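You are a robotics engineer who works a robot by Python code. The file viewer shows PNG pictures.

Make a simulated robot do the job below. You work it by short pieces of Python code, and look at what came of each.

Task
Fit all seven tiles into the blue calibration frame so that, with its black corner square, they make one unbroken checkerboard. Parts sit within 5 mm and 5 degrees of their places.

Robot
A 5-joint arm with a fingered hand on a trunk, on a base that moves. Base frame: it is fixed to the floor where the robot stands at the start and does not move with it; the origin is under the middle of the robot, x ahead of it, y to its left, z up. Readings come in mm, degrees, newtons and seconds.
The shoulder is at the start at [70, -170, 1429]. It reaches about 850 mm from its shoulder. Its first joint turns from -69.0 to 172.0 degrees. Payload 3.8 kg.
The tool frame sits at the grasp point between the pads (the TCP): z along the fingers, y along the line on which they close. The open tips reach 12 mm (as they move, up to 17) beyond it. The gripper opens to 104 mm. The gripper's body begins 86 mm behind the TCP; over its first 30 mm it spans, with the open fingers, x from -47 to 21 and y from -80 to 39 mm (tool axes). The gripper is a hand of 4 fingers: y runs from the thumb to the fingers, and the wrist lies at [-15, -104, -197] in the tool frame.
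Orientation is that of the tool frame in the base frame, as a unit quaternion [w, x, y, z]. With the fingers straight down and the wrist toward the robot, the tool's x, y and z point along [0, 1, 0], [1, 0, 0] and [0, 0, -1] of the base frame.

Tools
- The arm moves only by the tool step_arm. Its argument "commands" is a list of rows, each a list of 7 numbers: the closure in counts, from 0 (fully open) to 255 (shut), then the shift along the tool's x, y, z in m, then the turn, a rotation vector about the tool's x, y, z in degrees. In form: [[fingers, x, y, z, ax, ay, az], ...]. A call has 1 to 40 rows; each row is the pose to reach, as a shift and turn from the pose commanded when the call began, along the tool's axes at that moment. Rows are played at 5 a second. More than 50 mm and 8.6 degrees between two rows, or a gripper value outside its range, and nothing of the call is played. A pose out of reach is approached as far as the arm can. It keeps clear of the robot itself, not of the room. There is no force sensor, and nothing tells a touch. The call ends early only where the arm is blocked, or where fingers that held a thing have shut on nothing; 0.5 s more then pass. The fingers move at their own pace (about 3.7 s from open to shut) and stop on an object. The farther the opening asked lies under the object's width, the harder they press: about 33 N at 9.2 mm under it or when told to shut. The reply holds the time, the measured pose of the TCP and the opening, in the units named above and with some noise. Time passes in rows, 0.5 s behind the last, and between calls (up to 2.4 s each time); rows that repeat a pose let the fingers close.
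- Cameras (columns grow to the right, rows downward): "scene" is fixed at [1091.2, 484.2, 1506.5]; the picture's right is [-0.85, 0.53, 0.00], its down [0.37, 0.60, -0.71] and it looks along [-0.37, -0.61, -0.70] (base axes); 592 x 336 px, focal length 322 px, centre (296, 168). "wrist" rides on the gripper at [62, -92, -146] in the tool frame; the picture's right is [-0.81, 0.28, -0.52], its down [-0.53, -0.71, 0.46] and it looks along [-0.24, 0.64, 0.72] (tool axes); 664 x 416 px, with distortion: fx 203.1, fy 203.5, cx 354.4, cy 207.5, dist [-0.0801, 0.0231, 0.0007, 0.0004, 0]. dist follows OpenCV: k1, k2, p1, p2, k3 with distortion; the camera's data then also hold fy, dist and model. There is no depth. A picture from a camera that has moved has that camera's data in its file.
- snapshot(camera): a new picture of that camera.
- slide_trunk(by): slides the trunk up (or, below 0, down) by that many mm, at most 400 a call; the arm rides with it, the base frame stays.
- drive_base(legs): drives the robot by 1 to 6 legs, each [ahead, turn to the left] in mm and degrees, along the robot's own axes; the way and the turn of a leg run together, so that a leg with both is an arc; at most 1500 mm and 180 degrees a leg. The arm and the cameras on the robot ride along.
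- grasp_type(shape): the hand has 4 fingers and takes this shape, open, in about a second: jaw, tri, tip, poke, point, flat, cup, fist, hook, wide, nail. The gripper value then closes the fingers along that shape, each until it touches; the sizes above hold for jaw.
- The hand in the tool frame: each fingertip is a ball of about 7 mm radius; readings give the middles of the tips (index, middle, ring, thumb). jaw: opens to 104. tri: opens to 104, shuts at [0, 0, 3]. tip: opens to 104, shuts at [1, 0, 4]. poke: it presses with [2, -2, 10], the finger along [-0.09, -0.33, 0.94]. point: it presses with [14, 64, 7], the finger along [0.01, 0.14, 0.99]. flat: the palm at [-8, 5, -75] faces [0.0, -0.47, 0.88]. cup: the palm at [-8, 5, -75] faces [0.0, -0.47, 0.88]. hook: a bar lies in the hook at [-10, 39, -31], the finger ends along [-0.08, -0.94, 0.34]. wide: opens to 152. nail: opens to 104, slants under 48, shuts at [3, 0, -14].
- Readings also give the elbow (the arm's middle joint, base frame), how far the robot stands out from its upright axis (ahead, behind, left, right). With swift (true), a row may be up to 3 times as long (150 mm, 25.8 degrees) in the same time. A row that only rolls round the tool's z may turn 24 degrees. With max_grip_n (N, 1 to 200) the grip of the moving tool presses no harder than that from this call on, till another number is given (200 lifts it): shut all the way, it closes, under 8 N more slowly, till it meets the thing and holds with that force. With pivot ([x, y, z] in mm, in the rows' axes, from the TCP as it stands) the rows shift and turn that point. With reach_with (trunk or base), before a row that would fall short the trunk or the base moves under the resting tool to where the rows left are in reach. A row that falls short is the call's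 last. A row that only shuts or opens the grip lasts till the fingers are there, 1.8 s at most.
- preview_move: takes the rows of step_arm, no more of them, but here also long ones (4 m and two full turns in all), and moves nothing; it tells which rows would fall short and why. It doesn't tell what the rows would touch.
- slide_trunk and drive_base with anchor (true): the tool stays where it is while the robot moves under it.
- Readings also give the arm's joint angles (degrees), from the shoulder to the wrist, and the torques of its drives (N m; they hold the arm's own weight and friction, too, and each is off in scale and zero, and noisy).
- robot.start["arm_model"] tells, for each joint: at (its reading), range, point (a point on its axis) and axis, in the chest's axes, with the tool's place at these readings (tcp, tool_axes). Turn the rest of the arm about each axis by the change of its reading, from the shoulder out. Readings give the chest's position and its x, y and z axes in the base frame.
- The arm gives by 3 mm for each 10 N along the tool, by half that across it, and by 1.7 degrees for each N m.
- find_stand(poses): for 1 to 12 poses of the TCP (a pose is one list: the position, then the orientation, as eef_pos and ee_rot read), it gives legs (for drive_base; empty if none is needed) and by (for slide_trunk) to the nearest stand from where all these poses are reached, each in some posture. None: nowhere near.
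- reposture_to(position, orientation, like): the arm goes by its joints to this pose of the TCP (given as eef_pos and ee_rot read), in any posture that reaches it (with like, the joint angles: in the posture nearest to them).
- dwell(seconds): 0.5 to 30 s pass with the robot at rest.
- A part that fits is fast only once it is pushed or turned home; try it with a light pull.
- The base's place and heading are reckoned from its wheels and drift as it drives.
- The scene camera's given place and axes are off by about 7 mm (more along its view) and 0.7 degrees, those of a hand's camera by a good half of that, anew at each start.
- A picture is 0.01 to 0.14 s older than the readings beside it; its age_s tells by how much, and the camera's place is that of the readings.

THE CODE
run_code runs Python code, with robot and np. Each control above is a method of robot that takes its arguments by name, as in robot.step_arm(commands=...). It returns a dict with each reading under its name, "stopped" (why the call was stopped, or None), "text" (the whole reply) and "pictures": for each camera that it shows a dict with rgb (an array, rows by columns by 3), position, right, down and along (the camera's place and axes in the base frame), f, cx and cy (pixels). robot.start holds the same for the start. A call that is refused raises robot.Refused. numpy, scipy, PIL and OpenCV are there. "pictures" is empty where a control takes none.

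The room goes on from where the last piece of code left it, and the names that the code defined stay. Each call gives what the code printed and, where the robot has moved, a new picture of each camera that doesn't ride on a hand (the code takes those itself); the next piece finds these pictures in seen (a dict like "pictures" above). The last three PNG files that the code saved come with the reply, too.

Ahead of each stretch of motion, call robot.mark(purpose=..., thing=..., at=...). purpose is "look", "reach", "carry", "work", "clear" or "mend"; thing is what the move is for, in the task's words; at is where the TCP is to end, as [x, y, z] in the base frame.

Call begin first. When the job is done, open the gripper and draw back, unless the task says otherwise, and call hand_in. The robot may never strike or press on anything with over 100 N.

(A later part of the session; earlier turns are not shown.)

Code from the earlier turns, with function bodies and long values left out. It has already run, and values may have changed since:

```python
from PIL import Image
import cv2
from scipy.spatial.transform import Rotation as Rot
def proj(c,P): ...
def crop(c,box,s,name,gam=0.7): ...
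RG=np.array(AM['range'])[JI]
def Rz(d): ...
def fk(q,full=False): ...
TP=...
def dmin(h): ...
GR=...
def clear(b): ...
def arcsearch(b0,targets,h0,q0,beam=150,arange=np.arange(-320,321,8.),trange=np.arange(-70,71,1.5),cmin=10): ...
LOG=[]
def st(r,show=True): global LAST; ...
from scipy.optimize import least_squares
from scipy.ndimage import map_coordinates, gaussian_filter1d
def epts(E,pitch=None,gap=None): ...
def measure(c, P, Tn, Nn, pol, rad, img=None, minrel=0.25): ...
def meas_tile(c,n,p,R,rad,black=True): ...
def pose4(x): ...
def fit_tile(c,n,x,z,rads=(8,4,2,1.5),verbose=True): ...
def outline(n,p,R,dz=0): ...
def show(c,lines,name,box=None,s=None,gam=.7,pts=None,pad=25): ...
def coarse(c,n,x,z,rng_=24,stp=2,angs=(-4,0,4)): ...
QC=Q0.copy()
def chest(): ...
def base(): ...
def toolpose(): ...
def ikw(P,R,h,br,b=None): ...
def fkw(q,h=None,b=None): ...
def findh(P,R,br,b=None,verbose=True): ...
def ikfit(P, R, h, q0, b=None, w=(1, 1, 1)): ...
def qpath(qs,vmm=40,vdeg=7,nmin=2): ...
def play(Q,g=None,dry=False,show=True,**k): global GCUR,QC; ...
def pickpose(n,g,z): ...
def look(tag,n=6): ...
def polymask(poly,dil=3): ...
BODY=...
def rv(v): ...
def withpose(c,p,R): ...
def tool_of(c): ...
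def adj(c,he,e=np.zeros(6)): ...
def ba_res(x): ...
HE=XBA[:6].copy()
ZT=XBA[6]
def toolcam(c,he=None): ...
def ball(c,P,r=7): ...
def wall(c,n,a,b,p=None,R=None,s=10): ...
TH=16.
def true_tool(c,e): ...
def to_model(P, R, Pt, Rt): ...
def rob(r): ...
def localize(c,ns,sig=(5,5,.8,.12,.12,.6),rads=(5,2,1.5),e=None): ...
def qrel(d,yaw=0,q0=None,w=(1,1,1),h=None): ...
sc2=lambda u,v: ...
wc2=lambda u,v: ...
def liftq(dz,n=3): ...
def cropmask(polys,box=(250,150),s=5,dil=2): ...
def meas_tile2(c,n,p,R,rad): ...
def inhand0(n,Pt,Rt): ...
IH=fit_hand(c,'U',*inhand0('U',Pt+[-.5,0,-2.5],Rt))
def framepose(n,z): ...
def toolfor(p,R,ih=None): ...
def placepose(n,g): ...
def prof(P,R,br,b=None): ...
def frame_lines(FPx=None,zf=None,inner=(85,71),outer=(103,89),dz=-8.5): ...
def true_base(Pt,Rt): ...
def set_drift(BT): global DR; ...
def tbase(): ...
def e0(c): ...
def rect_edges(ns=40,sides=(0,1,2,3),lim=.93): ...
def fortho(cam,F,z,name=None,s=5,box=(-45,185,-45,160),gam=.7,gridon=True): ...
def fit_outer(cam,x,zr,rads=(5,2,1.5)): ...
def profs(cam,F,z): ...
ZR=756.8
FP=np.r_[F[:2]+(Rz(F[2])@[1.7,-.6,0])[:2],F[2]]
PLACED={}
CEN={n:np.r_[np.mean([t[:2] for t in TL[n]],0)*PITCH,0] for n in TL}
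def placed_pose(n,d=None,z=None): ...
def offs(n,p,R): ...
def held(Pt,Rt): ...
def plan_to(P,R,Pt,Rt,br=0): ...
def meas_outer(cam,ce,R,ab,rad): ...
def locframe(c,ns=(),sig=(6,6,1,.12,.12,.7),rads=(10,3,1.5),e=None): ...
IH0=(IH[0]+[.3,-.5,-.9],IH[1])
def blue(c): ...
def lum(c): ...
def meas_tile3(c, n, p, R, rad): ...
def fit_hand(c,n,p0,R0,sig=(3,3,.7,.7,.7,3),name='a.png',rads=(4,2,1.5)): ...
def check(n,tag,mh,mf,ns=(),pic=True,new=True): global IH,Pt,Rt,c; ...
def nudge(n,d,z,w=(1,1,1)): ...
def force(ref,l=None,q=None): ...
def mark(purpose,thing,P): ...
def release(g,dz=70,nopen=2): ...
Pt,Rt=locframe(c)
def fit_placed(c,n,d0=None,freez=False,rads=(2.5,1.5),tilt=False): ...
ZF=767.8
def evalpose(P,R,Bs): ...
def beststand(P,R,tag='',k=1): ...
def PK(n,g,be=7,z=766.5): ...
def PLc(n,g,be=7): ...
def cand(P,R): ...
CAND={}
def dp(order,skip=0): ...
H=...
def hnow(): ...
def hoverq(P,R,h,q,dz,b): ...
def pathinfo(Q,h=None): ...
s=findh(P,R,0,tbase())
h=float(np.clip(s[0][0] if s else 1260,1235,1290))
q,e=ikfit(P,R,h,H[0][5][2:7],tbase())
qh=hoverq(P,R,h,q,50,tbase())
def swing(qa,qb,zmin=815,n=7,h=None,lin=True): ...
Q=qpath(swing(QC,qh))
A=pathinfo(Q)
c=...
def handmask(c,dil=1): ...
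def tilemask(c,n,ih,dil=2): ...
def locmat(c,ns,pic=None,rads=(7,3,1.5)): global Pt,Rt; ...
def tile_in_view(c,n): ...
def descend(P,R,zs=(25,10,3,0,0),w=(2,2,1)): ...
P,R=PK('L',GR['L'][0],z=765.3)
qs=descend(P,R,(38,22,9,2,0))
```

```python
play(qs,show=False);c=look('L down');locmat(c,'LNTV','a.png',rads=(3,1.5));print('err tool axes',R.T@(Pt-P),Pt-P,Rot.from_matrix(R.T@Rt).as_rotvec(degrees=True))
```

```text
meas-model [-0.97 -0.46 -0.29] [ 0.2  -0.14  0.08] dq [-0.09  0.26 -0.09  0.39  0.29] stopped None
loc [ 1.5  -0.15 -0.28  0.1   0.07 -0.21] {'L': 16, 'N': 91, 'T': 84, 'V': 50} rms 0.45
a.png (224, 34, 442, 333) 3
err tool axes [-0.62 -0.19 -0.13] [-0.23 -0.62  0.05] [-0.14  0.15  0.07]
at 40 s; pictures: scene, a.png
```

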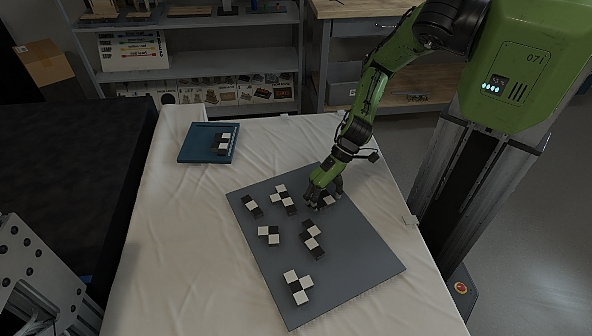

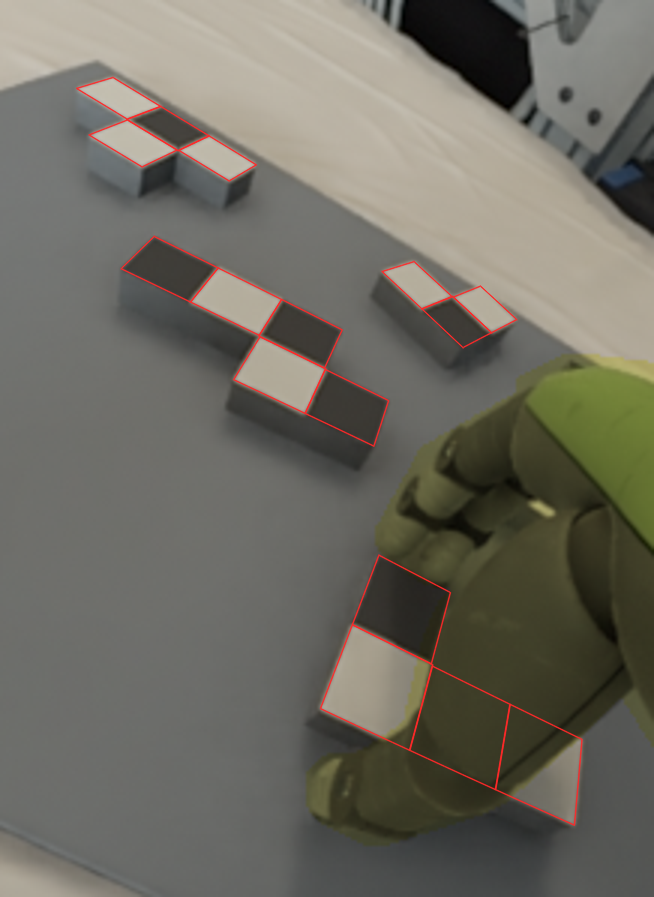

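```python
def grip(n,others,N=15):
    global c,IH,IH0
    play([QC,QC],g=255,max_grip_n=N);c=look(n+' grip',8);locmat(c,others,rads=(3,1.5))
    IH=fit_hand(c,n,*inhand0(n,Pt,Rt),sig=(3,3,.4,.5,.5,3),name='a.png');IH0=IH
    p,R_=held(Pt,Rt);print('tile z',(p+R_@CEN[n])[2],'tips below top',[round(float(-(IH[1].T@(np.array(f)-IH[0]))[2]),1) for f in LAST['fingertips']])
grip('L','NTV')
```

```text
{'stopped': None, 'clock': 41.8, 'eef_pos': [687.6, 18.2, 766.5], 'ee_rot': [-0.042, 0.723, 0.688, 0.045], 'grip_width': 48.6, 'fingertips': [[7.7, 30.6, 4.0], [-9.5, 31.1, 3.5], [-24.5, -6.3, -63.6], [-0.5, -35.4, 2.9]], 'joint angles': [-41.5, 33.9, 0.0, 130.0, 0.0, -53.7, 54.7], "joints allow a turn about the tool's z of": [0.0, 0.0], 'trunk travel left (down, up)': [-701.0, 239.0], 'robot x, y, heading': [331.9, 184.4, 18.8], 'chest position': [334.2, 184.9, 1248.9]}
meas-model [-0.97 -0.46 -0.09] [ 0.2  -0.14  0.08] dq [-0.09  0.26  0.01  0.39  0.29] stopped None
loc [ 1.38 -0.14 -0.27  0.07  0.05 -0.24] {'N': 91, 'T': 84, 'V': 50} rms 0.45
inhand [-0.15 -3.35 -0.25  0.01 -0.04  0.36] sd [0.14 0.18 0.31 0.41 0.22 0.18] 67 0 rms 0.27
a.png (304, 196, 442, 337) 7
tile z 766.4997707880927 tips below top [3.9, 5.6, -59.0, 4.1]
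at 42 s; pictures: scene, a.png
```

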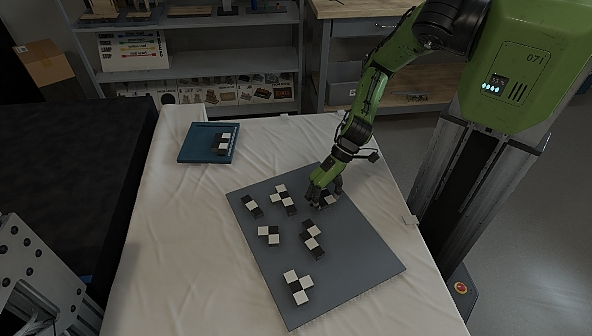

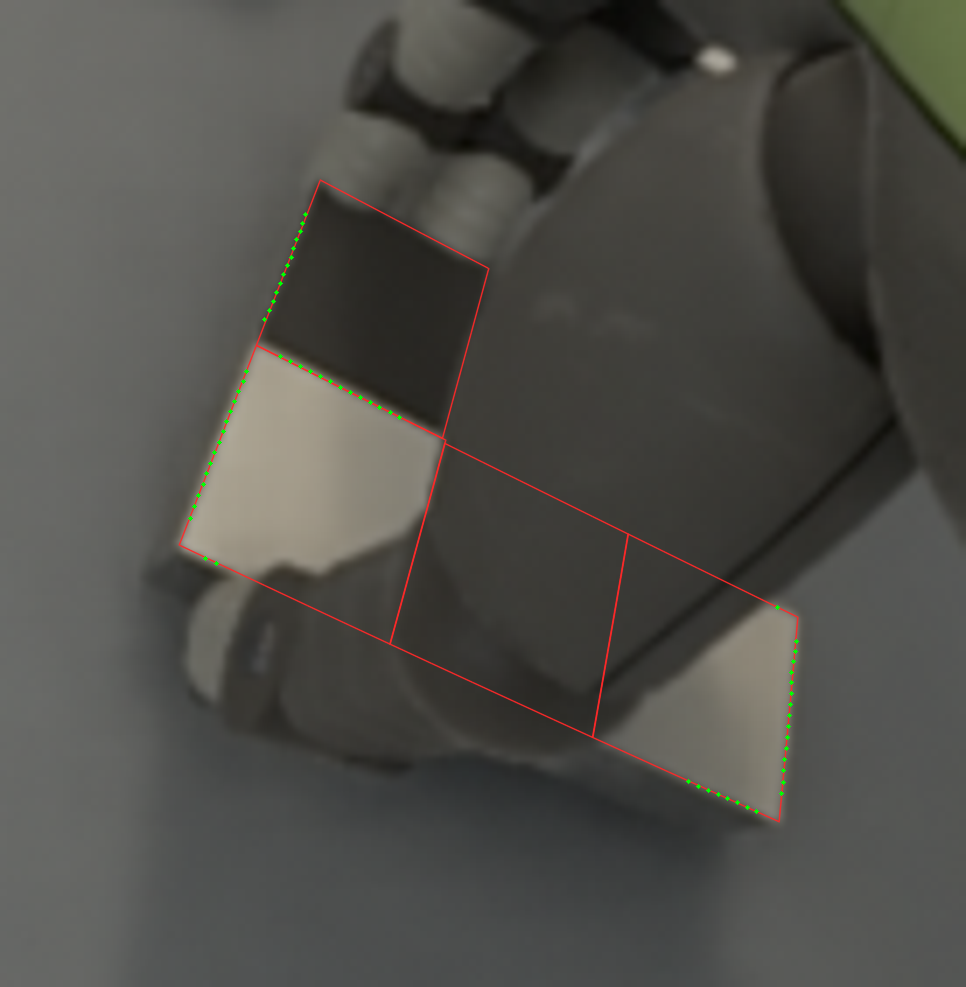

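```python
NAME={'U':'U-shaped tile','L':'L-shaped tile','T':'T-shaped tile','N':'zigzag tile','V':'small corner tile','I':'straight tile','Y':'long tile with a stub'}
def lift(n,dz=50):
    global c,IH
    mark('carry',NAME[n],toolfor(*framepose(n,ZF))[0])
    play(qpath(liftq(dz),vmm=22),show=False);c=look(n+' lifted',8);c['mask']=handmask(c);print(LAST['grip_width'],LAST['fingertips'])
    IH=fit_hand(c,n,*IH0,sig=(3,3,1,2,3,3),name='a.png')
lift('L')
DFM=np.array([3.,-5.5,0])  # offset of the frame's map from the mat's map
def inframe(P): return np.array(P)-DFM
P,R=toolfor(*placed_pose('L',(0,1,0)))
H=arcsearch(tbase(),[(inframe(P),R),PK('T',GR['T'][1]),(inframe(PLc('T',GR['T'][1])[0]),PLc('T',GR['T'][1])[1])],hnow(),QC,beam=100,arange=np.arange(-200,201,5.))
```

```text
meas-model [-1.67 -1.06 -2.19] [ 0.25 -0.02 -0.01] dq [-0.48  0.69 -0.11  0.72  0.95] stopped None
48.5 [[7.7, 30.6, 4.0], [-9.5, 31.1, 3.5], [-25.0, -3.7, -66.3], [-0.5, -35.4, 2.9]]
inhand [ 0.3  -0.51 -0.73  0.15  1.37  0.03] sd [0.22 0.28 0.52 0.72 0.34 0.27] 70 0 rms 0.29
a.png (304, 196, 441, 338) 7
cost 815
(np.float64(85.0), np.float64(-8.5)) [417.8 206.4  10.3] al 539 clear 26 109 [1210.      0.     31.74   45.26   38.71  -84.19  104.9     0.11    4.95]
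(np.float64(-175.0), np.float64(51.5)) [281.1 106.8  61.8] al 392 clear 21 70 [1330.      0.     20.6    28.4    49.63  -99.83  143.46    0.08    3.75]
(np.float64(195.0), np.float64(-56.5)) [437.1 210.3   5.3] al 550 clear 22 117 [1140.      0.     40.56   51.37   32.95  -80.31   92.9     0.09    3.26]
at 43 s; pictures: scene, a.png
```

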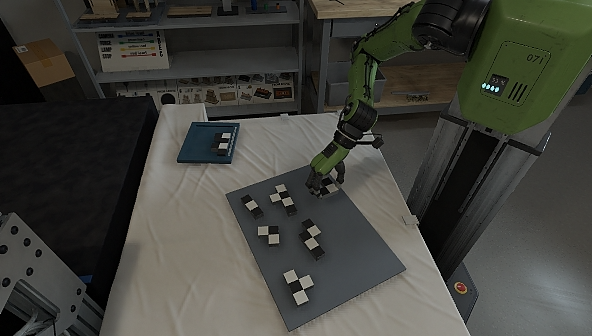

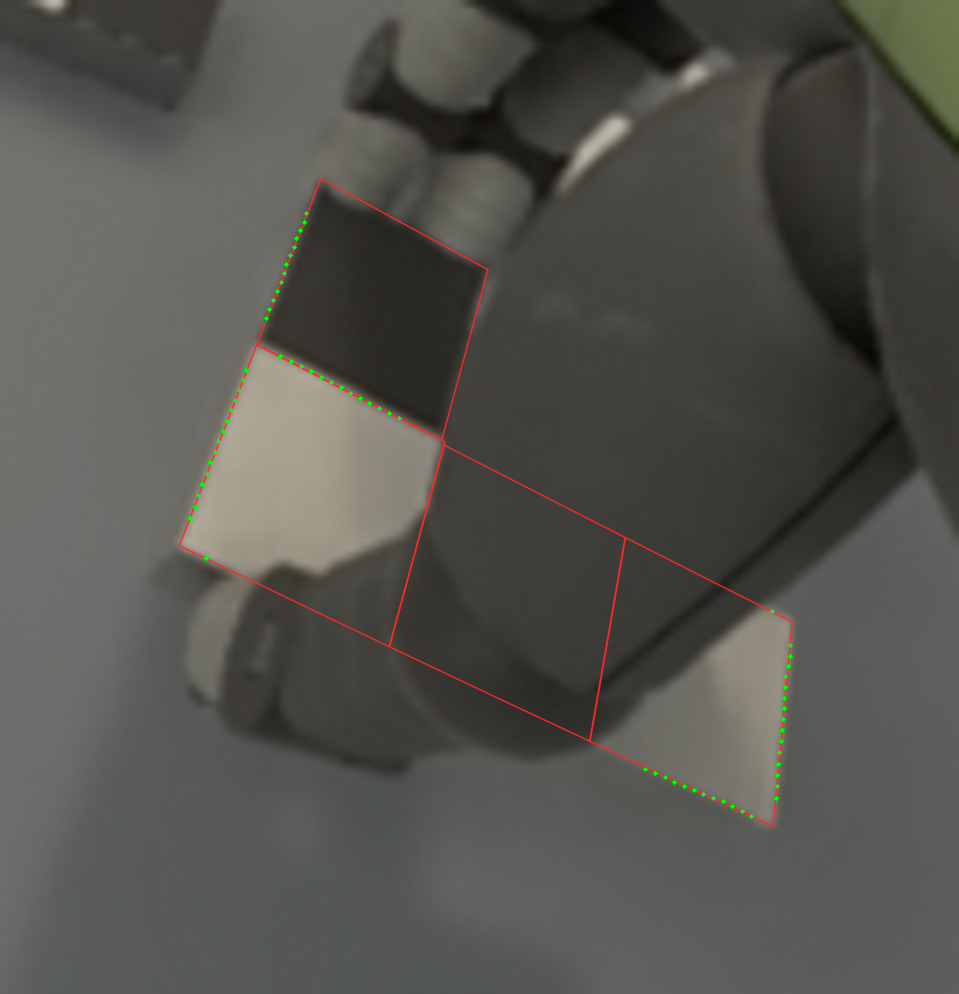

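```python
IH0=(IH[0]+[-.2,.3,.5],IH[1])
def check(n,tag,pic=True,new=True,sig=(3,3,.5,.6,1.5,3),rads=(10,3,1.5)):
    global IH,Pt,Rt,c
    if new:c=look(tag,8)
    mh=handmask(c);c['mask']=mh;IH=fit_hand(c,n,*IH0,sig=sig,name=None);c['mask']=mh|tilemask(c,n,IH);c['IH']=IH
    Pt,Rt=locframe(c,rads=rads,sig=(10,10,1.5,.2,.2,1));o=offs(n,*held(Pt,Rt));print('HELD OFF',o);set_drift(true_base(Pt,Rt)[0])
    if pic:
        cam=adj(c,HE,c['e'])
        show(cam,outline(n,*held(Pt,Rt))+outline('#',np.r_[FP[:2],ZF],Rz(FP[2]))+sum([outline(m,*placed_pose(m)) for m in PLACED],[]),'a.png',pts=np.vstack([c['pts'],c['hpts']]),gam=.6)
    return o
r=st(robot.drive_base(legs=[[80,-8]]),False);print(r['stopped'],tbase(),clear(tbase()))
DR=DR+DFM
h,q,_=findh(P,R,0,tbase())[-1]
up=hnow()-h;print('trunk above',up)
qh=q if up>=40 else hoverq(P,R,h,q,40-up,tbase())
Q=qpath(swing(QC,qh,zmin=812));A=pathinfo(Q);print(A.round()[::3])
if A[:,2].min()>800:
    play(Q,show=False);check('L','L over');fit_placed(c,'U')
    q,by=plan_to(*toolfor(*placed_pose('L',(0,1.5,0))),Pt,Rt)
```

```text
None [412.29 205.41  10.62] (np.float64(30.25428776833575), np.float64(107.04158380524022))
findh [(np.float64(1196.5161846208243), array([ 32.06,  46.09,  40.51, -86.39, 104.38]), np.float64(-0.10457678395344674))]
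trunk above 51.98381537917567
[[ 755.  -21.  816. 1042. 1008.    7.]
 [ 845.  -78.  817. 1022.  997.    9.]
 [ 915. -168.  817. 1016.  990.   11.]
 [ 950. -262.  817. 1016.  988.   12.]
 [ 958. -334.  818. 1023.  992.   12.]
 [ 951. -381.  818. 1037. 1000.   10.]
 [ 935. -399.  819. 1061. 1011.    6.]]
meas-model [-1.25 -1.3  -0.74] [ 0.27 -0.11  0.02] dq [ 0.34  0.01 -0.41  0.29 -0.08] stopped None
inhand [-0.25 -0.11 -0.23  0.    0.45 -0.92] sd [0.13 0.18 0.34 0.51 0.23 0.2 ] 94 32 rms 0.26
locframe [ 4.59 -1.01 -0.26  0.01 -0.01 -0.09] [62] [15, 40, 0, 7] rms px 0.07
HELD OFF [-3.99 -1.08 50.81  0.44  0.07  1.  ]
a.png (305, 196, 441, 349) 7
U placed [  0.    0.    0.  767.8   0.    0. ] sd [5.   5.   5.   0.01 0.01 0.01] 0 0.0
findh [(np.float64(1182.1387916190656), array([ 33.4 ,  47.08,  40.65, -88.4 , 103.53]), np.float64(-0.09593054558997346))]
q [ 33.43  47.05  40.57 -88.35 103.52] [ 0. -0. -0. -0. -0.  0.] trunk by -65.86120838093439
at 49 s; pictures: scene, a.png
```

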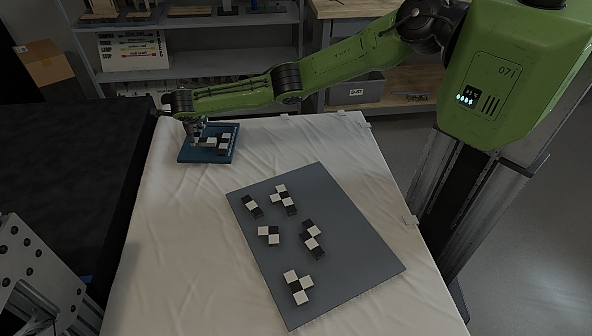

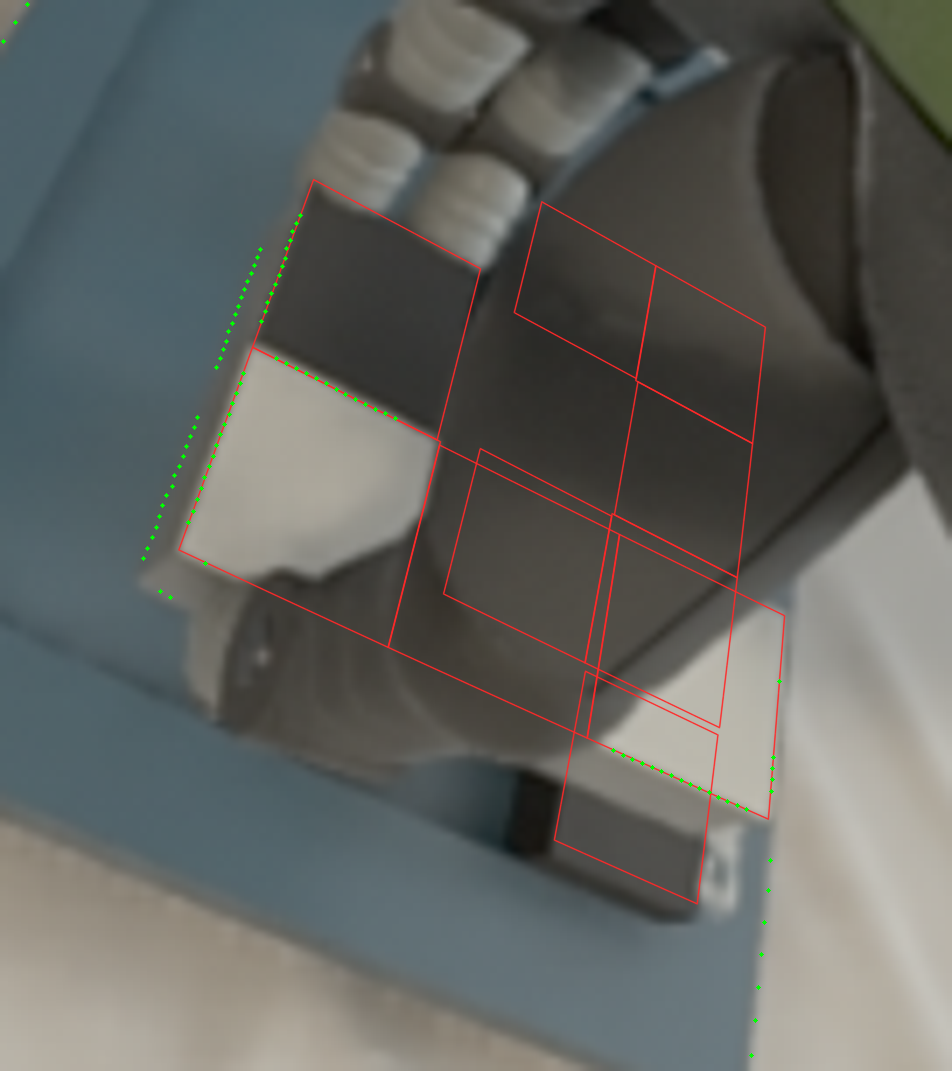

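```python
cam=adj(c,HE,c['e']);im=fortho(cam,FP,ZR,None,s=6,box=(-50,185,-45,160),gam=1,gridon=False)
Image.fromarray(np.clip(im.astype(float)*3-60,0,255).astype(np.uint8)).save('a.png')
us=np.arange(-50,185,1/6);vs=np.arange(160,-45,-1/6)
pr=((im[(vs>85)&(vs<120)]/255.)**2.2).mean((0,2))
print([(round(u,1),round(1000*p,1)) for u,p in zip(us[::3],pr[::3]) if -43<u<-30 or -20<u<-8])
print(Rz(-FP[2])@(cam['position']-[*FP[:2],ZR]))
```

```text
[(np.float64(-42.5), np.float64(95.2)), (np.float64(-42.0), np.float64(92.7)), (np.float64(-41.5), np.float64(91.1)), (np.float64(-41.0), np.float64(90.4)), (np.float64(-40.5), np.float64(90.2)), (np.float64(-40.0), np.float64(85.3)), (np.float64(-39.5), np.float64(69.7)), (np.float64(-39.0), np.float64(49.7)), (np.float64(-38.5), np.float64(37.2)), (np.float64(-38.0), np.float64(33.8)), (np.float64(-37.5), np.float64(34.7)), (np.float64(-37.0), np.float64(34.9)), (np.float64(-36.5), np.float64(32.5)), (np.float64(-36.0), np.float64(29.6)), (np.float64(-35.5), np.float64(28.3)), (np.float64(-35.0), np.float64(28.4)), (np.float64(-34.5), np.float64(28.7)), (np.float64(-34.0), np.float64(29.0)), (np.float64(-33.5), np.float64(29.1)), (np.float64(-33.0), np.float64(29.2)), (np.float64(-32.5), np.float64(29.0)), (np.float64(-32.0), np.float64(28.9)), (np.float64(-31.5), np.float64(28.8)), (np.float64(-31.0), np.float64(28.7)), (np.float64(-30.5), np.float64(28.7)), (np.float64(-30.0), np.float64(28.6)), (np.float64(-19.5), np.float64(27.1)), (np.float64(-19.0), np.float64(27.1)), (np.float64(-18.5), np.float64(27.1)), (np.float64(-18.0), np.float64(27.1)), (np.float64(-17.5), np.float64(27.2)), (np.float64(-17.0), np.float64(27.2)), (np.float64(-16.5), np.float64(26.6)), (np.float64(-16.0), np.float64(24.6)), (np.float64(-15.5), np.float64(20.9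)), (np.float64(-15.0), np.float64(17.7)), (np.float64(-14.5), np.float64(16.5)), (np.float64(-14.0), np.float64(17.2)), (np.float64(-13.5), np.float64(18.8)), (np.float64(-13.0), np.float64(20.5)), (np.float64(-12.5), np.float64(22.0)), (np.float64(-12.0), np.float64(23.4)), (np.float64(-11.5), np.float64(24.6)), (np.float64(-11.0), np.float64(25.5)), (np.float64(-10.5), np.float64(26.3)), (np.float64(-10.0), np.float64(27.0)), (np.float64(-9.5), np.float64(27.7)), (np.float64(-9.0), np.float64(28.3)), (np.float64(-8.5), np.float64(28.6)), (np.float64(-8.0), np.float64(28.9))]
[-79.08 130.03 215.05]
at 49 s; pictures: a.png
```

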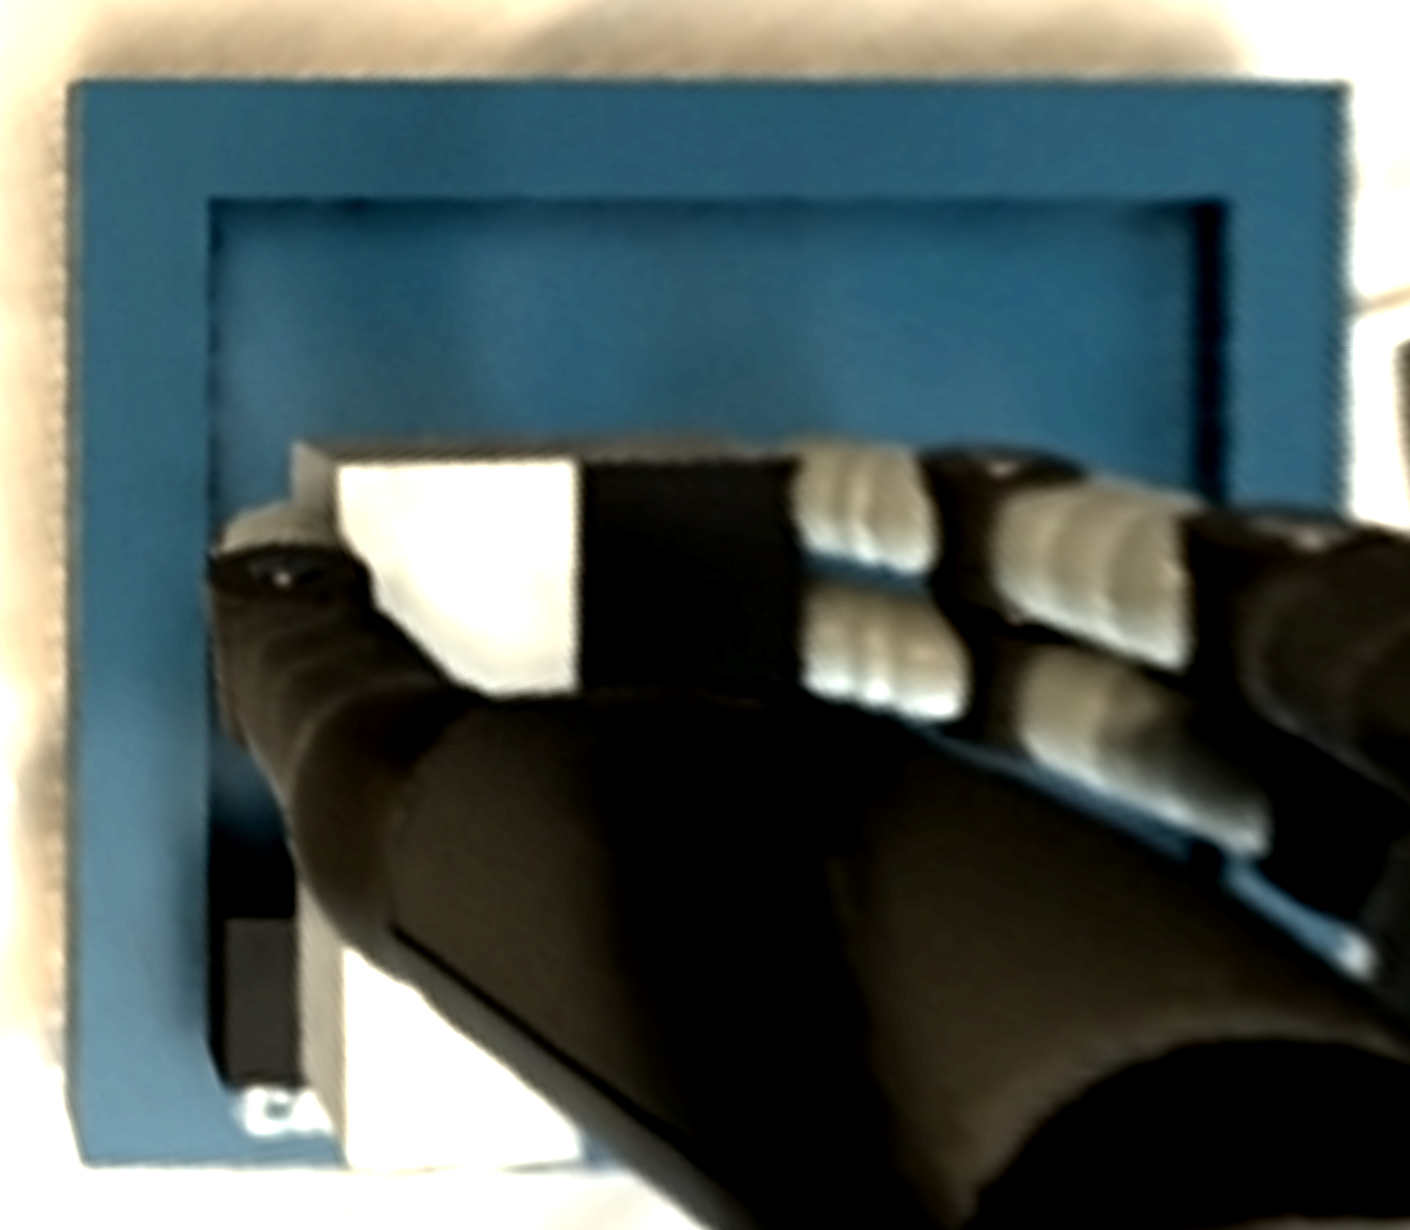

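```python
FIN=np.array([85.05,70.3]);HOUT=13.
def meas_outer(cam,ce,R,ab,rad):
    E=rect_edges();P=np.c_[E[:,:2]*ab,0*E[:,0]]@R.T+ce;Nn=np.c_[E[:,2:4],0*E[:,0]]@R.T;Tn=np.c_[-E[:,3],E[:,2],0*E[:,0]]@R.T
    o=((cam['position']-P)*Nn).sum(1);P[:,2]+=np.where(o>0,-HOUT,0)
    m,nn,ok,a,b=measure(cam,P,Tn,Nn,np.ones(len(E)),rad,minrel=.45)
    isblue=lambda ins:(lambda col:col[:,2]>1.08*col[:,0])(np.array([map_coordinates(cam['rgb'][...,k],[ins[:,1],ins[:,0]],order=1) for k in range(3)]).T)
    ok&=(o<70)&isblue(m-nn*3.5)
    out=[P[ok],E[ok],m[ok],nn[ok]]
    if rad<5:
        P=np.c_[E[:,:2]*FIN,0*E[:,0]]@R.T+ce
        m,nn,ok,a,b=measure(cam,P,Tn,Nn,np.ones(len(E)),rad,minrel=.15)
        occ=np.zeros((416,664),np.uint8)
        for n,ps in [('#',(np.r_[FP[:2],ZF],R))]+[(n,placed_pose(n)) for n in PLACED]:
            for a,b in zip(outline(n,*ps),outline(n,*ps,-11)): cv2.fillConvexPoly(occ,cv2.convexHull(proj(cam,np.vstack([a,b])).round().astype(np.int32)),1)
        occ=cv2.dilate(occ,np.ones((7,7),np.uint8))
        ok&=isblue(m+nn*2.5)&(occ[np.clip(m[:,1].round().astype(int),0,415),np.clip(m[:,0].round().astype(int),0,663)]==0)
        out=[np.vstack([x,y]) for x,y in zip(out,[P[ok],E[ok],m[ok],nn[ok]])]
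    return out
check('L','',new=False)
q,by=plan_to(*toolfor(*placed_pose('L',(0,1.5,0))),Pt,Rt)
play(qpath([q]),show=False);st(robot.slide_trunk(by=by+20),False)
check('L','L low');REF=LOG[-3:]
```

```text
inhand [-0.25 -0.11 -0.23  0.    0.45 -0.92] sd [0.13 0.18 0.34 0.51 0.23 0.2 ] 94 32 rms 0.26
locframe [ 3.43 -1.61 -1.06 -0.01 -0.06  0.01] [177] [26, 80, 64, 7] rms px 0.26
HELD OFF [-2.82 -1.75 49.98  0.5   0.07  1.11]
a.png (305, 196, 441, 350) 7
findh [(np.float64(1178.2719868288432), array([ 33.61,  47.24,  41.29, -89.28, 103.35]), np.float64(-0.0909392766858825))]
q [ 33.64  47.21  41.17 -89.2  103.35] [ 0. -0. -0. -0. -0.  0.] trunk by -69.72801317115682
meas-model [-0.39 -1.73 -1.02] [0.04 0.03 0.42] dq [ 0.06 -0.01 -0.27  0.3  -0.35] stopped None
inhand [-0.   -0.27 -0.27  0.06  0.51 -0.62] sd [0.15 0.19 0.34 0.5  0.24 0.2 ] 81 14 rms 0.31
locframe [ 4.05 -2.08 -1.72 -0.12 -0.05 -0.04] [181] [28, 80, 55, 18] rms px 0.27
HELD OFF [ 0.52  1.75 20.31 -0.04 -0.13  0.01]
a.png (304, 191, 453, 352) 6
at 51 s; pictures: scene, a.png
```

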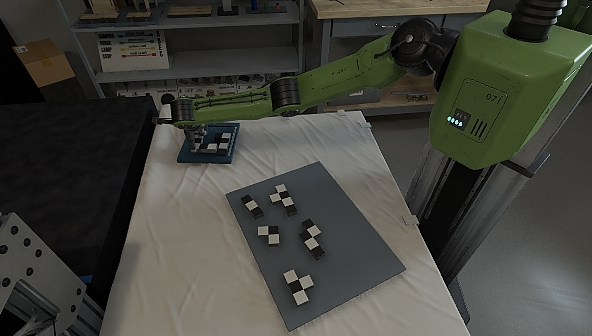

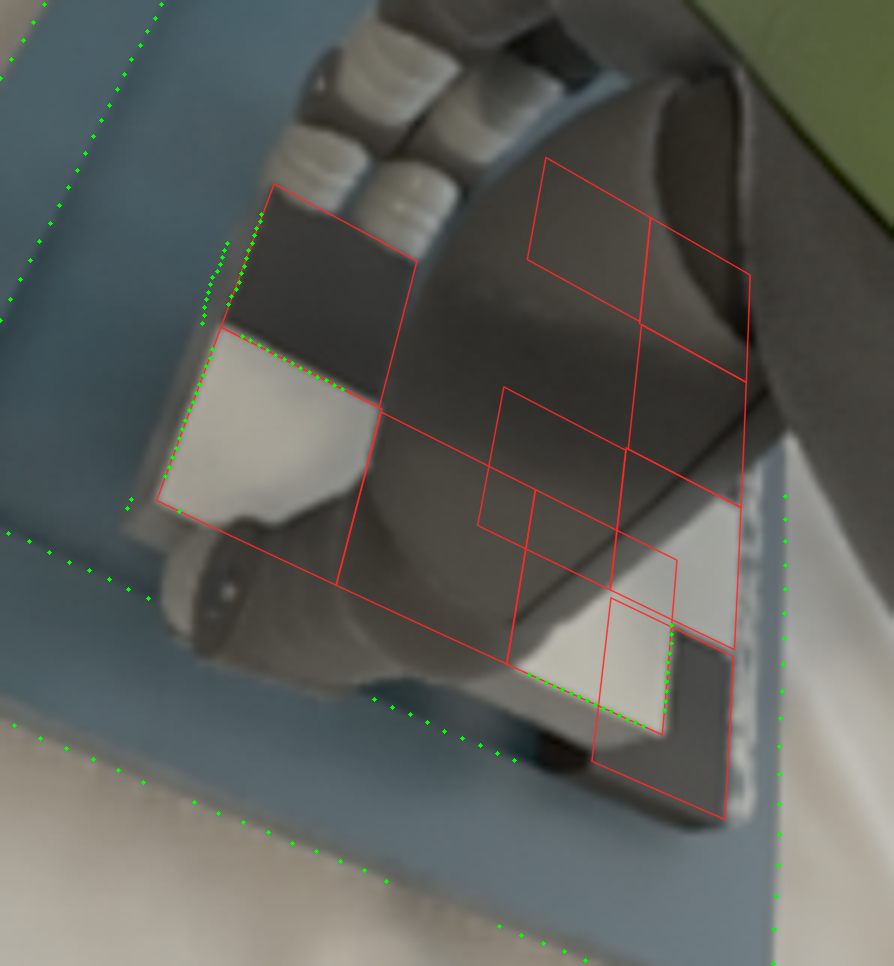

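```python
q=nudge('L',(-.1,1.2,0),18.5);play([q,q],show=False)
o=check('L','L low1',pic=False)
if abs(o[0])<.6:
    st(robot.slide_trunk(by=-(o[2]-2.5)),False);print('force',force(REF));o=check('L','L in')
    fortho(adj(c,HE,c['e']),FP,ZF,'b.png',s=7,box=(-45,100,-40,120),gam=.55)
```

```text
nudge [-0.13  0.82 -1.82] ori err [-0.08 -0.05  0.03] dq [-0.06 -0.13 -0.13  0.14  0.16]
meas-model [ 0.74 -1.05 -1.2 ] [-0.02  0.05  0.46] dq [ 0.02  0.02 -0.14  0.26 -0.41] stopped None
inhand [-0.05 -0.21 -0.18  0.07  0.43 -0.56] sd [0.15 0.19 0.34 0.5  0.24 0.2 ] 80 12 rms 0.31
locframe [ 3.11 -0.98 -1.58  0.02 -0.07  0.02] [178] [29, 80, 52, 17] rms px 0.28
HELD OFF [ 0.08  1.07 17.83 -0.2  -0.11 -0.05]
force [-0.79 -0.37  0.78]
inhand [-0.18 -0.08  0.02  0.49  0.5  -0.37] sd [0.18 0.22 0.39 0.39 0.26 0.19] 86 13 rms 0.36
locframe [ 4.03 -1.68 -1.12 -0.01 -0.13  0.11] [149] [32, 80, 25, 12] rms px 0.29
HELD OFF [ 0.05  0.74  2.21  0.    0.42 -0.08]
a.png (304, 183, 463, 349) 6
at 53 s; pictures: scene, a.png, b.png
```

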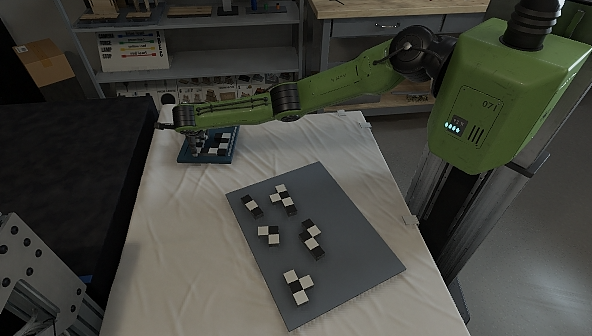

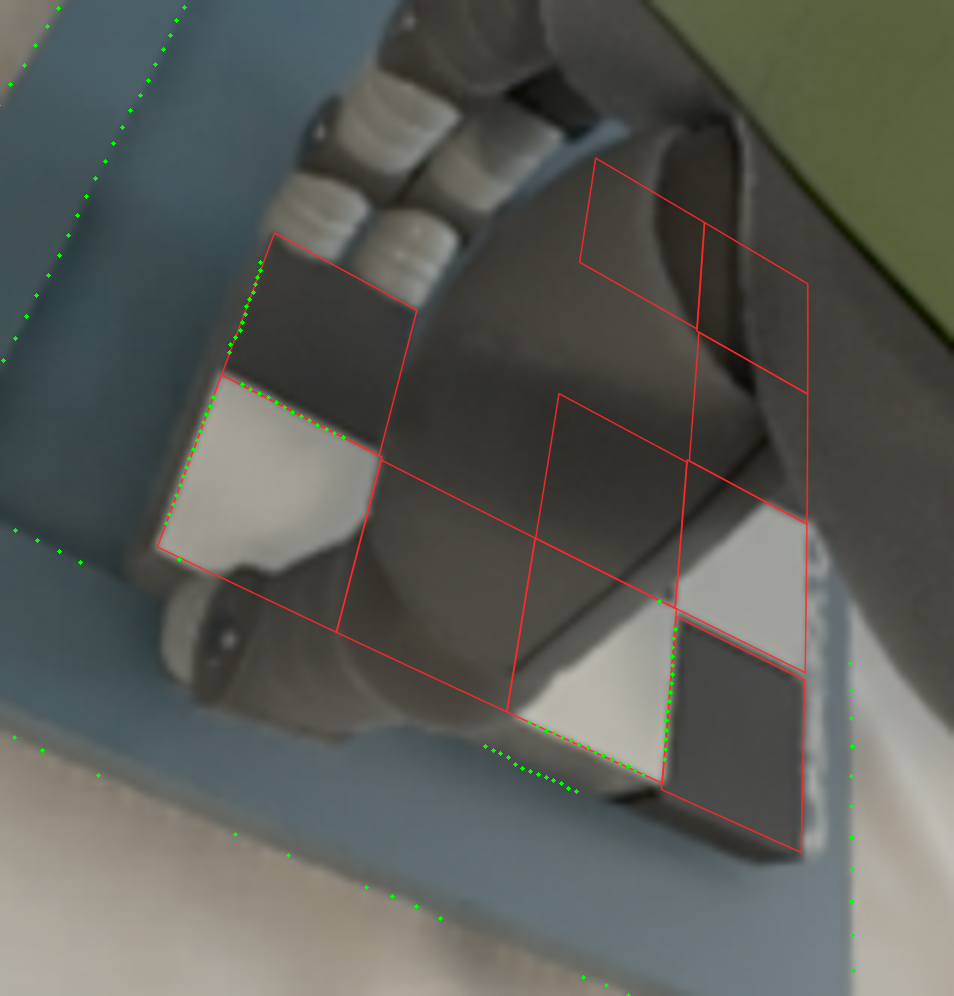

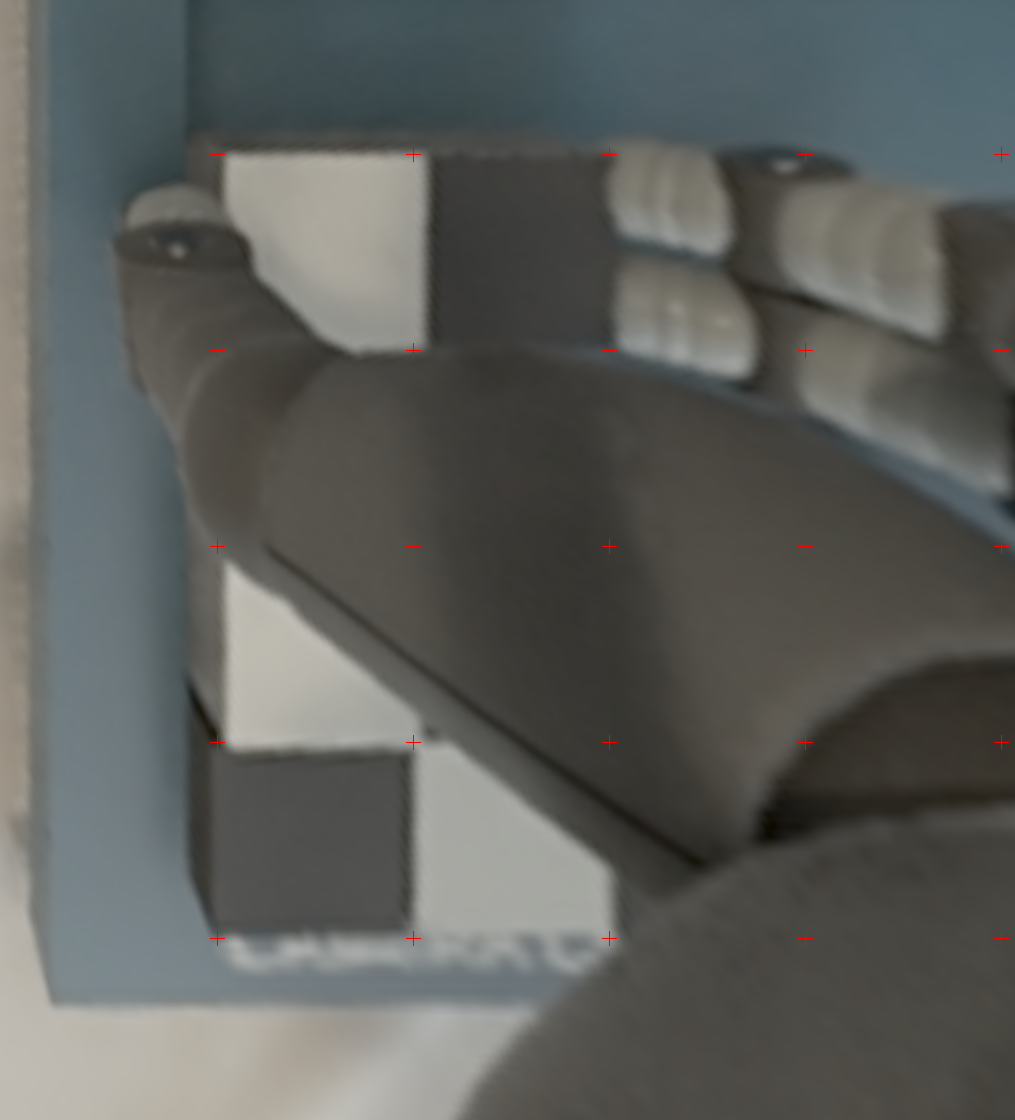

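```python
q=nudge('L',(-.3,-.5,0),.7);play([q,q],show=False);print('force',force(REF))
o=check('L','L seat',pic=False)
def done(n,g,o,dz=70):
    global c,Pt,Rt
    mark('clear',NAME[n],toolpose()[0]+[0,0,dz]);release(g,dz);PLACED[n]=np.array([o[0],o[1],o[5]])
    c=look(n+' done',8);c['mask']=handmask(c);Pt,Rt=locframe(c,sig=(10,10,1.5,.2,.2,1));set_drift(true_base(Pt,Rt)[0])
    for m in PLACED: fit_placed(c,m)
    fit_placed(c,n,freez=True,tilt=True)
    fortho(adj(c,HE,c['e']),FP,ZF,'b.png',gam=.55)
if np.abs(o[:2]).max()<.7 and o[1]<.3: done('L',100,o)
```

```text
nudge [-0.83  0.98 -1.43] ori err [ 0.15  0.09 -0.05] dq [-0.64 -0.09  0.71 -0.17  0.3 ]
meas-model [ 0.43 -1.68 -0.36] [ 0.26 -0.03  0.22] dq [ 0.46  0.01 -0.75  0.33 -0.41] stopped None
force [0.63 0.89 2.21]
inhand [-0.12  0.08  0.19 -0.1   0.36  0.1 ] sd [0.19 0.23 0.4  0.48 0.28 0.21] 67 0 rms 0.31
locframe [ 4.37 -0.77 -0.83 -0.16 -0.12  0.31] [150] [33, 80, 25, 12] rms px 0.29
HELD OFF [-0.72 -0.15  1.31 -0.13 -0.24 -0.67]
at 53 s; pictures: scene
```

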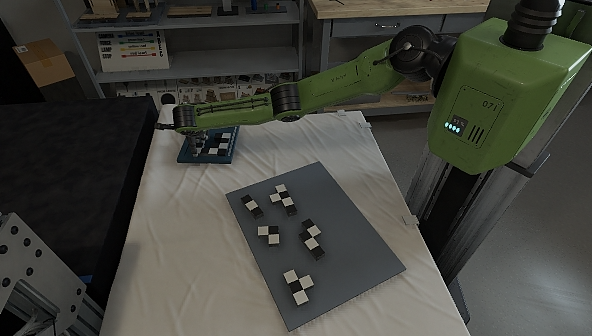

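```python
done('L',100,o)
```

```text
{'stopped': None, 'clock': 55.9, 'eef_pos': [928.3, -395.6, 838.7], 'ee_rot': [0.033, 0.957, -0.288, 0.03], 'grip_width': 63.9, 'fingertips': [[8.8, 38.6, 3.5], [-8.0, 38.9, 3.9], [-25.0, -7.4, -55.4], [-0.1, -40.3, 3.2]], 'joint angles': [34.0, 50.5, 0.0, 51.6, 0.0, -101.2, 100.5], "joints allow a turn about the tool's z of": [0.0, 0.0], 'trunk travel left (down, up)': [-636.0, 304.0], 'robot x, y, heading': [407.6, 205.1, 10.7], 'chest position': [410.1, 206.2, 1183.6]}
meas-model [ 0.43 -0.47 -1.56] [-0.04 -0.13  0.1 ] dq [-0.09 -0.03  0.06  0.27  0.13] stopped None
locframe [ 2.89 -1.21  0.64  0.01 -0.09 -0.01] [168] [30, 80, 44, 14] rms px 0.24
U placed [ -1.22   1.31   3.23 767.8   -0.     0.  ] sd [0.24 0.29 0.47 0.01 0.01 0.01] 10 0.48
L placed [  1.23   0.22  -1.18 767.8    0.    -0.  ] sd [0.05 0.07 0.1  0.01 0.01 0.01] 87 0.35
L placed [  0.94   0.42  -0.91 768.52   0.63   0.12] sd [0.38 0.29 0.26 0.95 0.75 0.68] 87 0.31
at 56 s; pictures: scene, b.png
```

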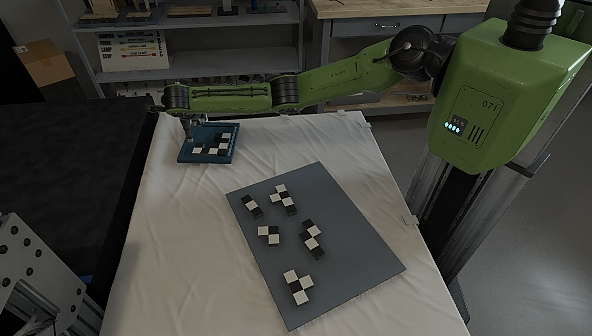

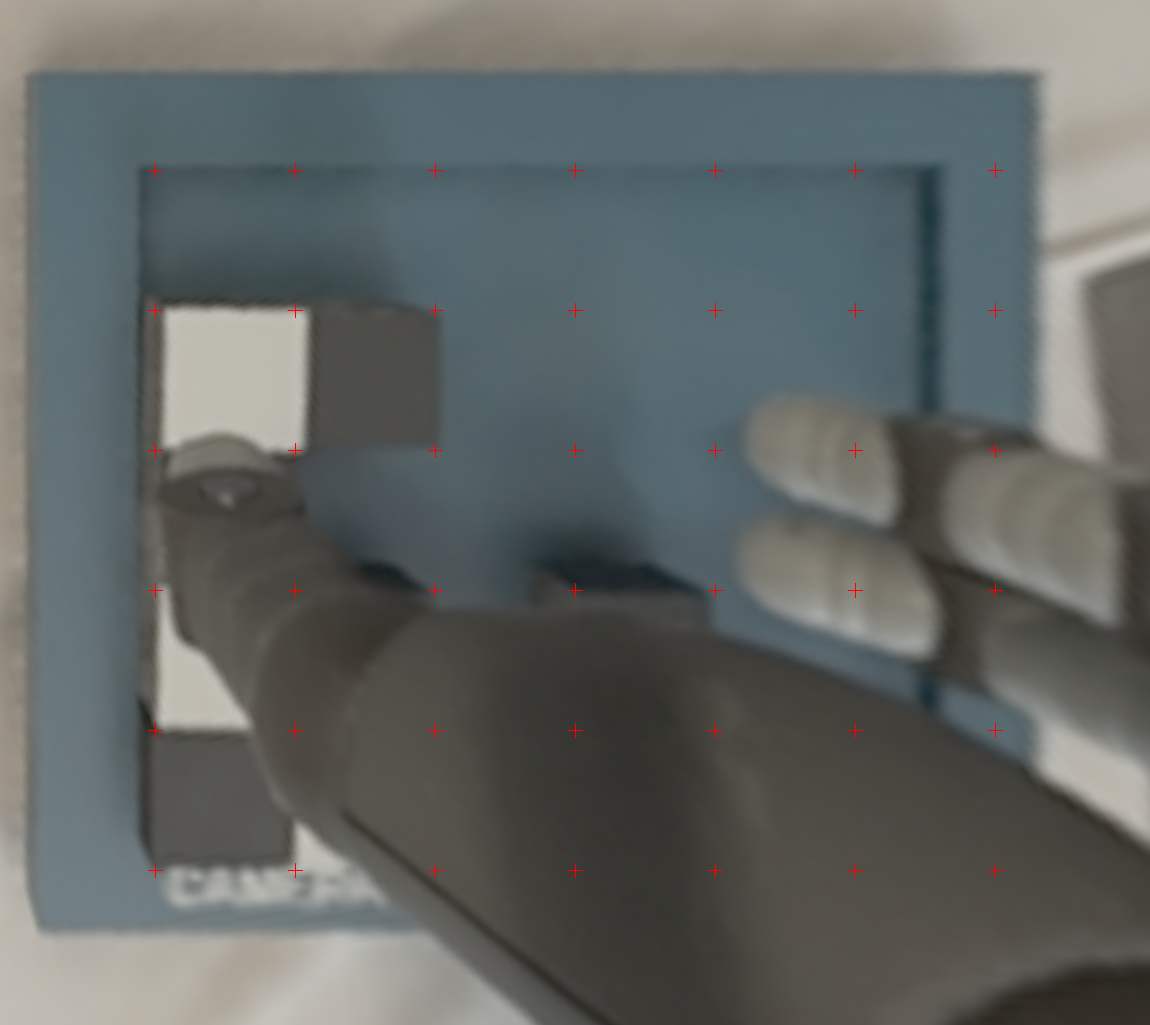

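```python
PLACED['L']=np.array([1.2,.2,-1.15]);DR=DR-DFM
for be in (0,3):
    g=(-31,2.2,1.5+be*1e-6);GR['Y'].append(g+()) if be else None
GR['Y']=[(-31,2.2,1.5),(-31,2.2,1.50001),(-31,2.2,1.50002)]
for g,be in zip(GR['Y'][1:],(3,0)): CAND['Y',g,'pick']=cand(*PK('Y',g,be));CAND['Y',g,'place']=cand(*PLc('Y',g,be))
for i in range(3): _=dp([('N',1),('V',0),('I',0),('T',0),('Y',i)])
```

```text
total 5238.734618560541
N -121 pick [310. 168.  54.] al 460 [ 27. 111.] 11 [1350.      0.    -12.3    26.54   89.93 -103.61  144.27    0.09    4.31]
N -121 place [416. 209.  12.] al 540 [ 25. 112.] 109 [1130.      0.     39.79   51.56   36.41  -87.35   98.48    0.07    2.01]
V -31 pick [403. 204.  12.] al 530 [ 35. 104.] 65 [1050.      1.    -41.99  127.35  115.74   15.48   91.93    0.18    4.56]
V -31 place [403. 204. -16.] al 530 [104. 124.] 51 [1050.      1.    -56.46  129.81   74.31    9.95  147.1     0.14    3.99]
I -121 pick [398. 206.   0.] al 530 [ 69. 132.] 57 [1060.      1.    -45.36  132.83  120.14  -18.3   133.37    0.18    6.81]
I -121 place [398. 206.   2.] al 530 [ 64. 126.] 5 [1160.      0.     36.3    48.4    39.46  -82.1    94.65    0.08    4.12]
T -31 pick [345. 185.  36.] al 490 [ 30. 113.] 0 [1210.      0.     -6.61   23.99  116.92  -80.2    53.9     0.07    9.84]
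T -31 place [483. 212. -12.] al 570 [ 24. 153.] 140 [1040.      1.    -57.32  121.79   60.89   21.1   142.39    0.18    3.35]
Y -31 pick [421. 393.  -8.] al 710 [144. 313.] 400 [1310.      0.     38.21   18.75   31.5  -106.16  166.85    0.06    1.02]
Y -31 place [539. 340. -12.] al 710 [ 24. 286.] 205 [1040.      1.    -56.48  112.57   50.99   31.45  133.16    0.26    4.55]
total 4835.294107057604
N -121 pick [302. 161.  54.] al 450 [ 32. 101.] 29 [1340.      0.    -10.84   27.21   90.39 -105.37  143.46    0.1     3.69]
N -121 place [424. 227.  12.] al 560 [ 25. 131.] 126 [1120.      0.     41.12   53.39   33.95  -85.68   96.39    0.08    2.28]
V -31 pick [424. 227.   8.] al 560 [ 35. 131.] 61 [1040.      1.    -40.4   128.37  117.17   17.41   90.35    0.17    3.2 ]
V -31 place [424. 227. -16.] al 560 [ 94. 154.] 62 [1050.      1.    -56.1   126.25   71.23   13.26  143.53    0.16    4.41]
I -121 pick [419. 229.  -4.] al 560 [ 69. 155.] 51 [1050.      1.    -43.69  133.39  120.46  -15.39  131.02    0.17    4.68]
I -121 place [419. 229.   0.] al 560 [ 59. 149.] 15 [1150.      0.     38.     49.1    38.09  -80.64   91.64    0.08    3.44]
T -31 pick [371. 218.  32.] al 530 [ 27. 147.] 7 [1210.      0.    -10.21   23.21  120.86  -79.24   51.34    0.07    8.84]
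T -31 place [446. 239.   0.] al 580 [ 39. 155.] 325 [1040.      1.    -60.06  109.99   43.12   32.09  140.84    0.3     3.27]
Y -31 pick [544. 338. -16.] al 710 [ 29. 289.] 261 [1410.      0.     19.61   11.16   45.18 -100.82  166.89    0.04    1.09]
Y -31 place [544. 338. -16.] al 710 [ 29. 289.] 142 [1040.      1.    -57.98  118.87   55.82   25.59  134.      0.2     3.6 ]
total 4734.564830028522
N -121 pick [310. 168.  54.] al 460 [ 27. 111.] 11 [1350.      0.    -12.3    26.54   89.93 -103.61  144.27    0.09    4.31]
N -121 place [420. 218.  12.] al 550 [ 25. 122.] 127 [1130.      0.     40.68   52.14   34.09  -85.56   97.59    0.08    2.22]
V -31 pick [415. 220.  10.] al 550 [ 35. 122.] 74 [1060.      1.    -43.8   127.37  115.72   15.61   89.39    0.19    5.72]
V -31 place [415. 220. -16.] al 550 [ 99. 144.] 63 [1050.      1.    -56.56  127.71   71.85   12.36  145.01    0.15    3.98]
I -121 pick [406. 224.  -2.] al 550 [ 74. 149.] 56 [1060.      1.    -45.43  132.55  118.85  -16.01  131.49    0.18    6.17]
I -121 place [406. 224.   2.] al 550 [ 64. 141.] 32 [1150.      0.     38.48   50.04   35.85  -79.91   92.32    0.09    4.09]
T -31 pick [362. 211.  32.] al 520 [ 32. 141.] 0 [1210.      0.     -8.11   21.98  119.19  -79.5    49.93    0.07    8.93]
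T -31 place [442. 230.  -2.] al 570 [ 44. 152.] 296 [1040.      1.    -60.16  113.14   46.63   29.46  142.33    0.26    2.89]
Y -31 pick [549. 325. -18.] al 700 [ 24. 278.] 219 [1410.      0.     19.31    9.49   46.56 -102.15  164.9     0.03    1.11]
Y -31 place [549. 325. -20.] al 700 [ 29. 277.] 143 [1050.      1.    -59.3   124.93   62.54   18.21  135.16    0.16    3.66]
at 56 s; pictures: none, as the robot has not moved
```

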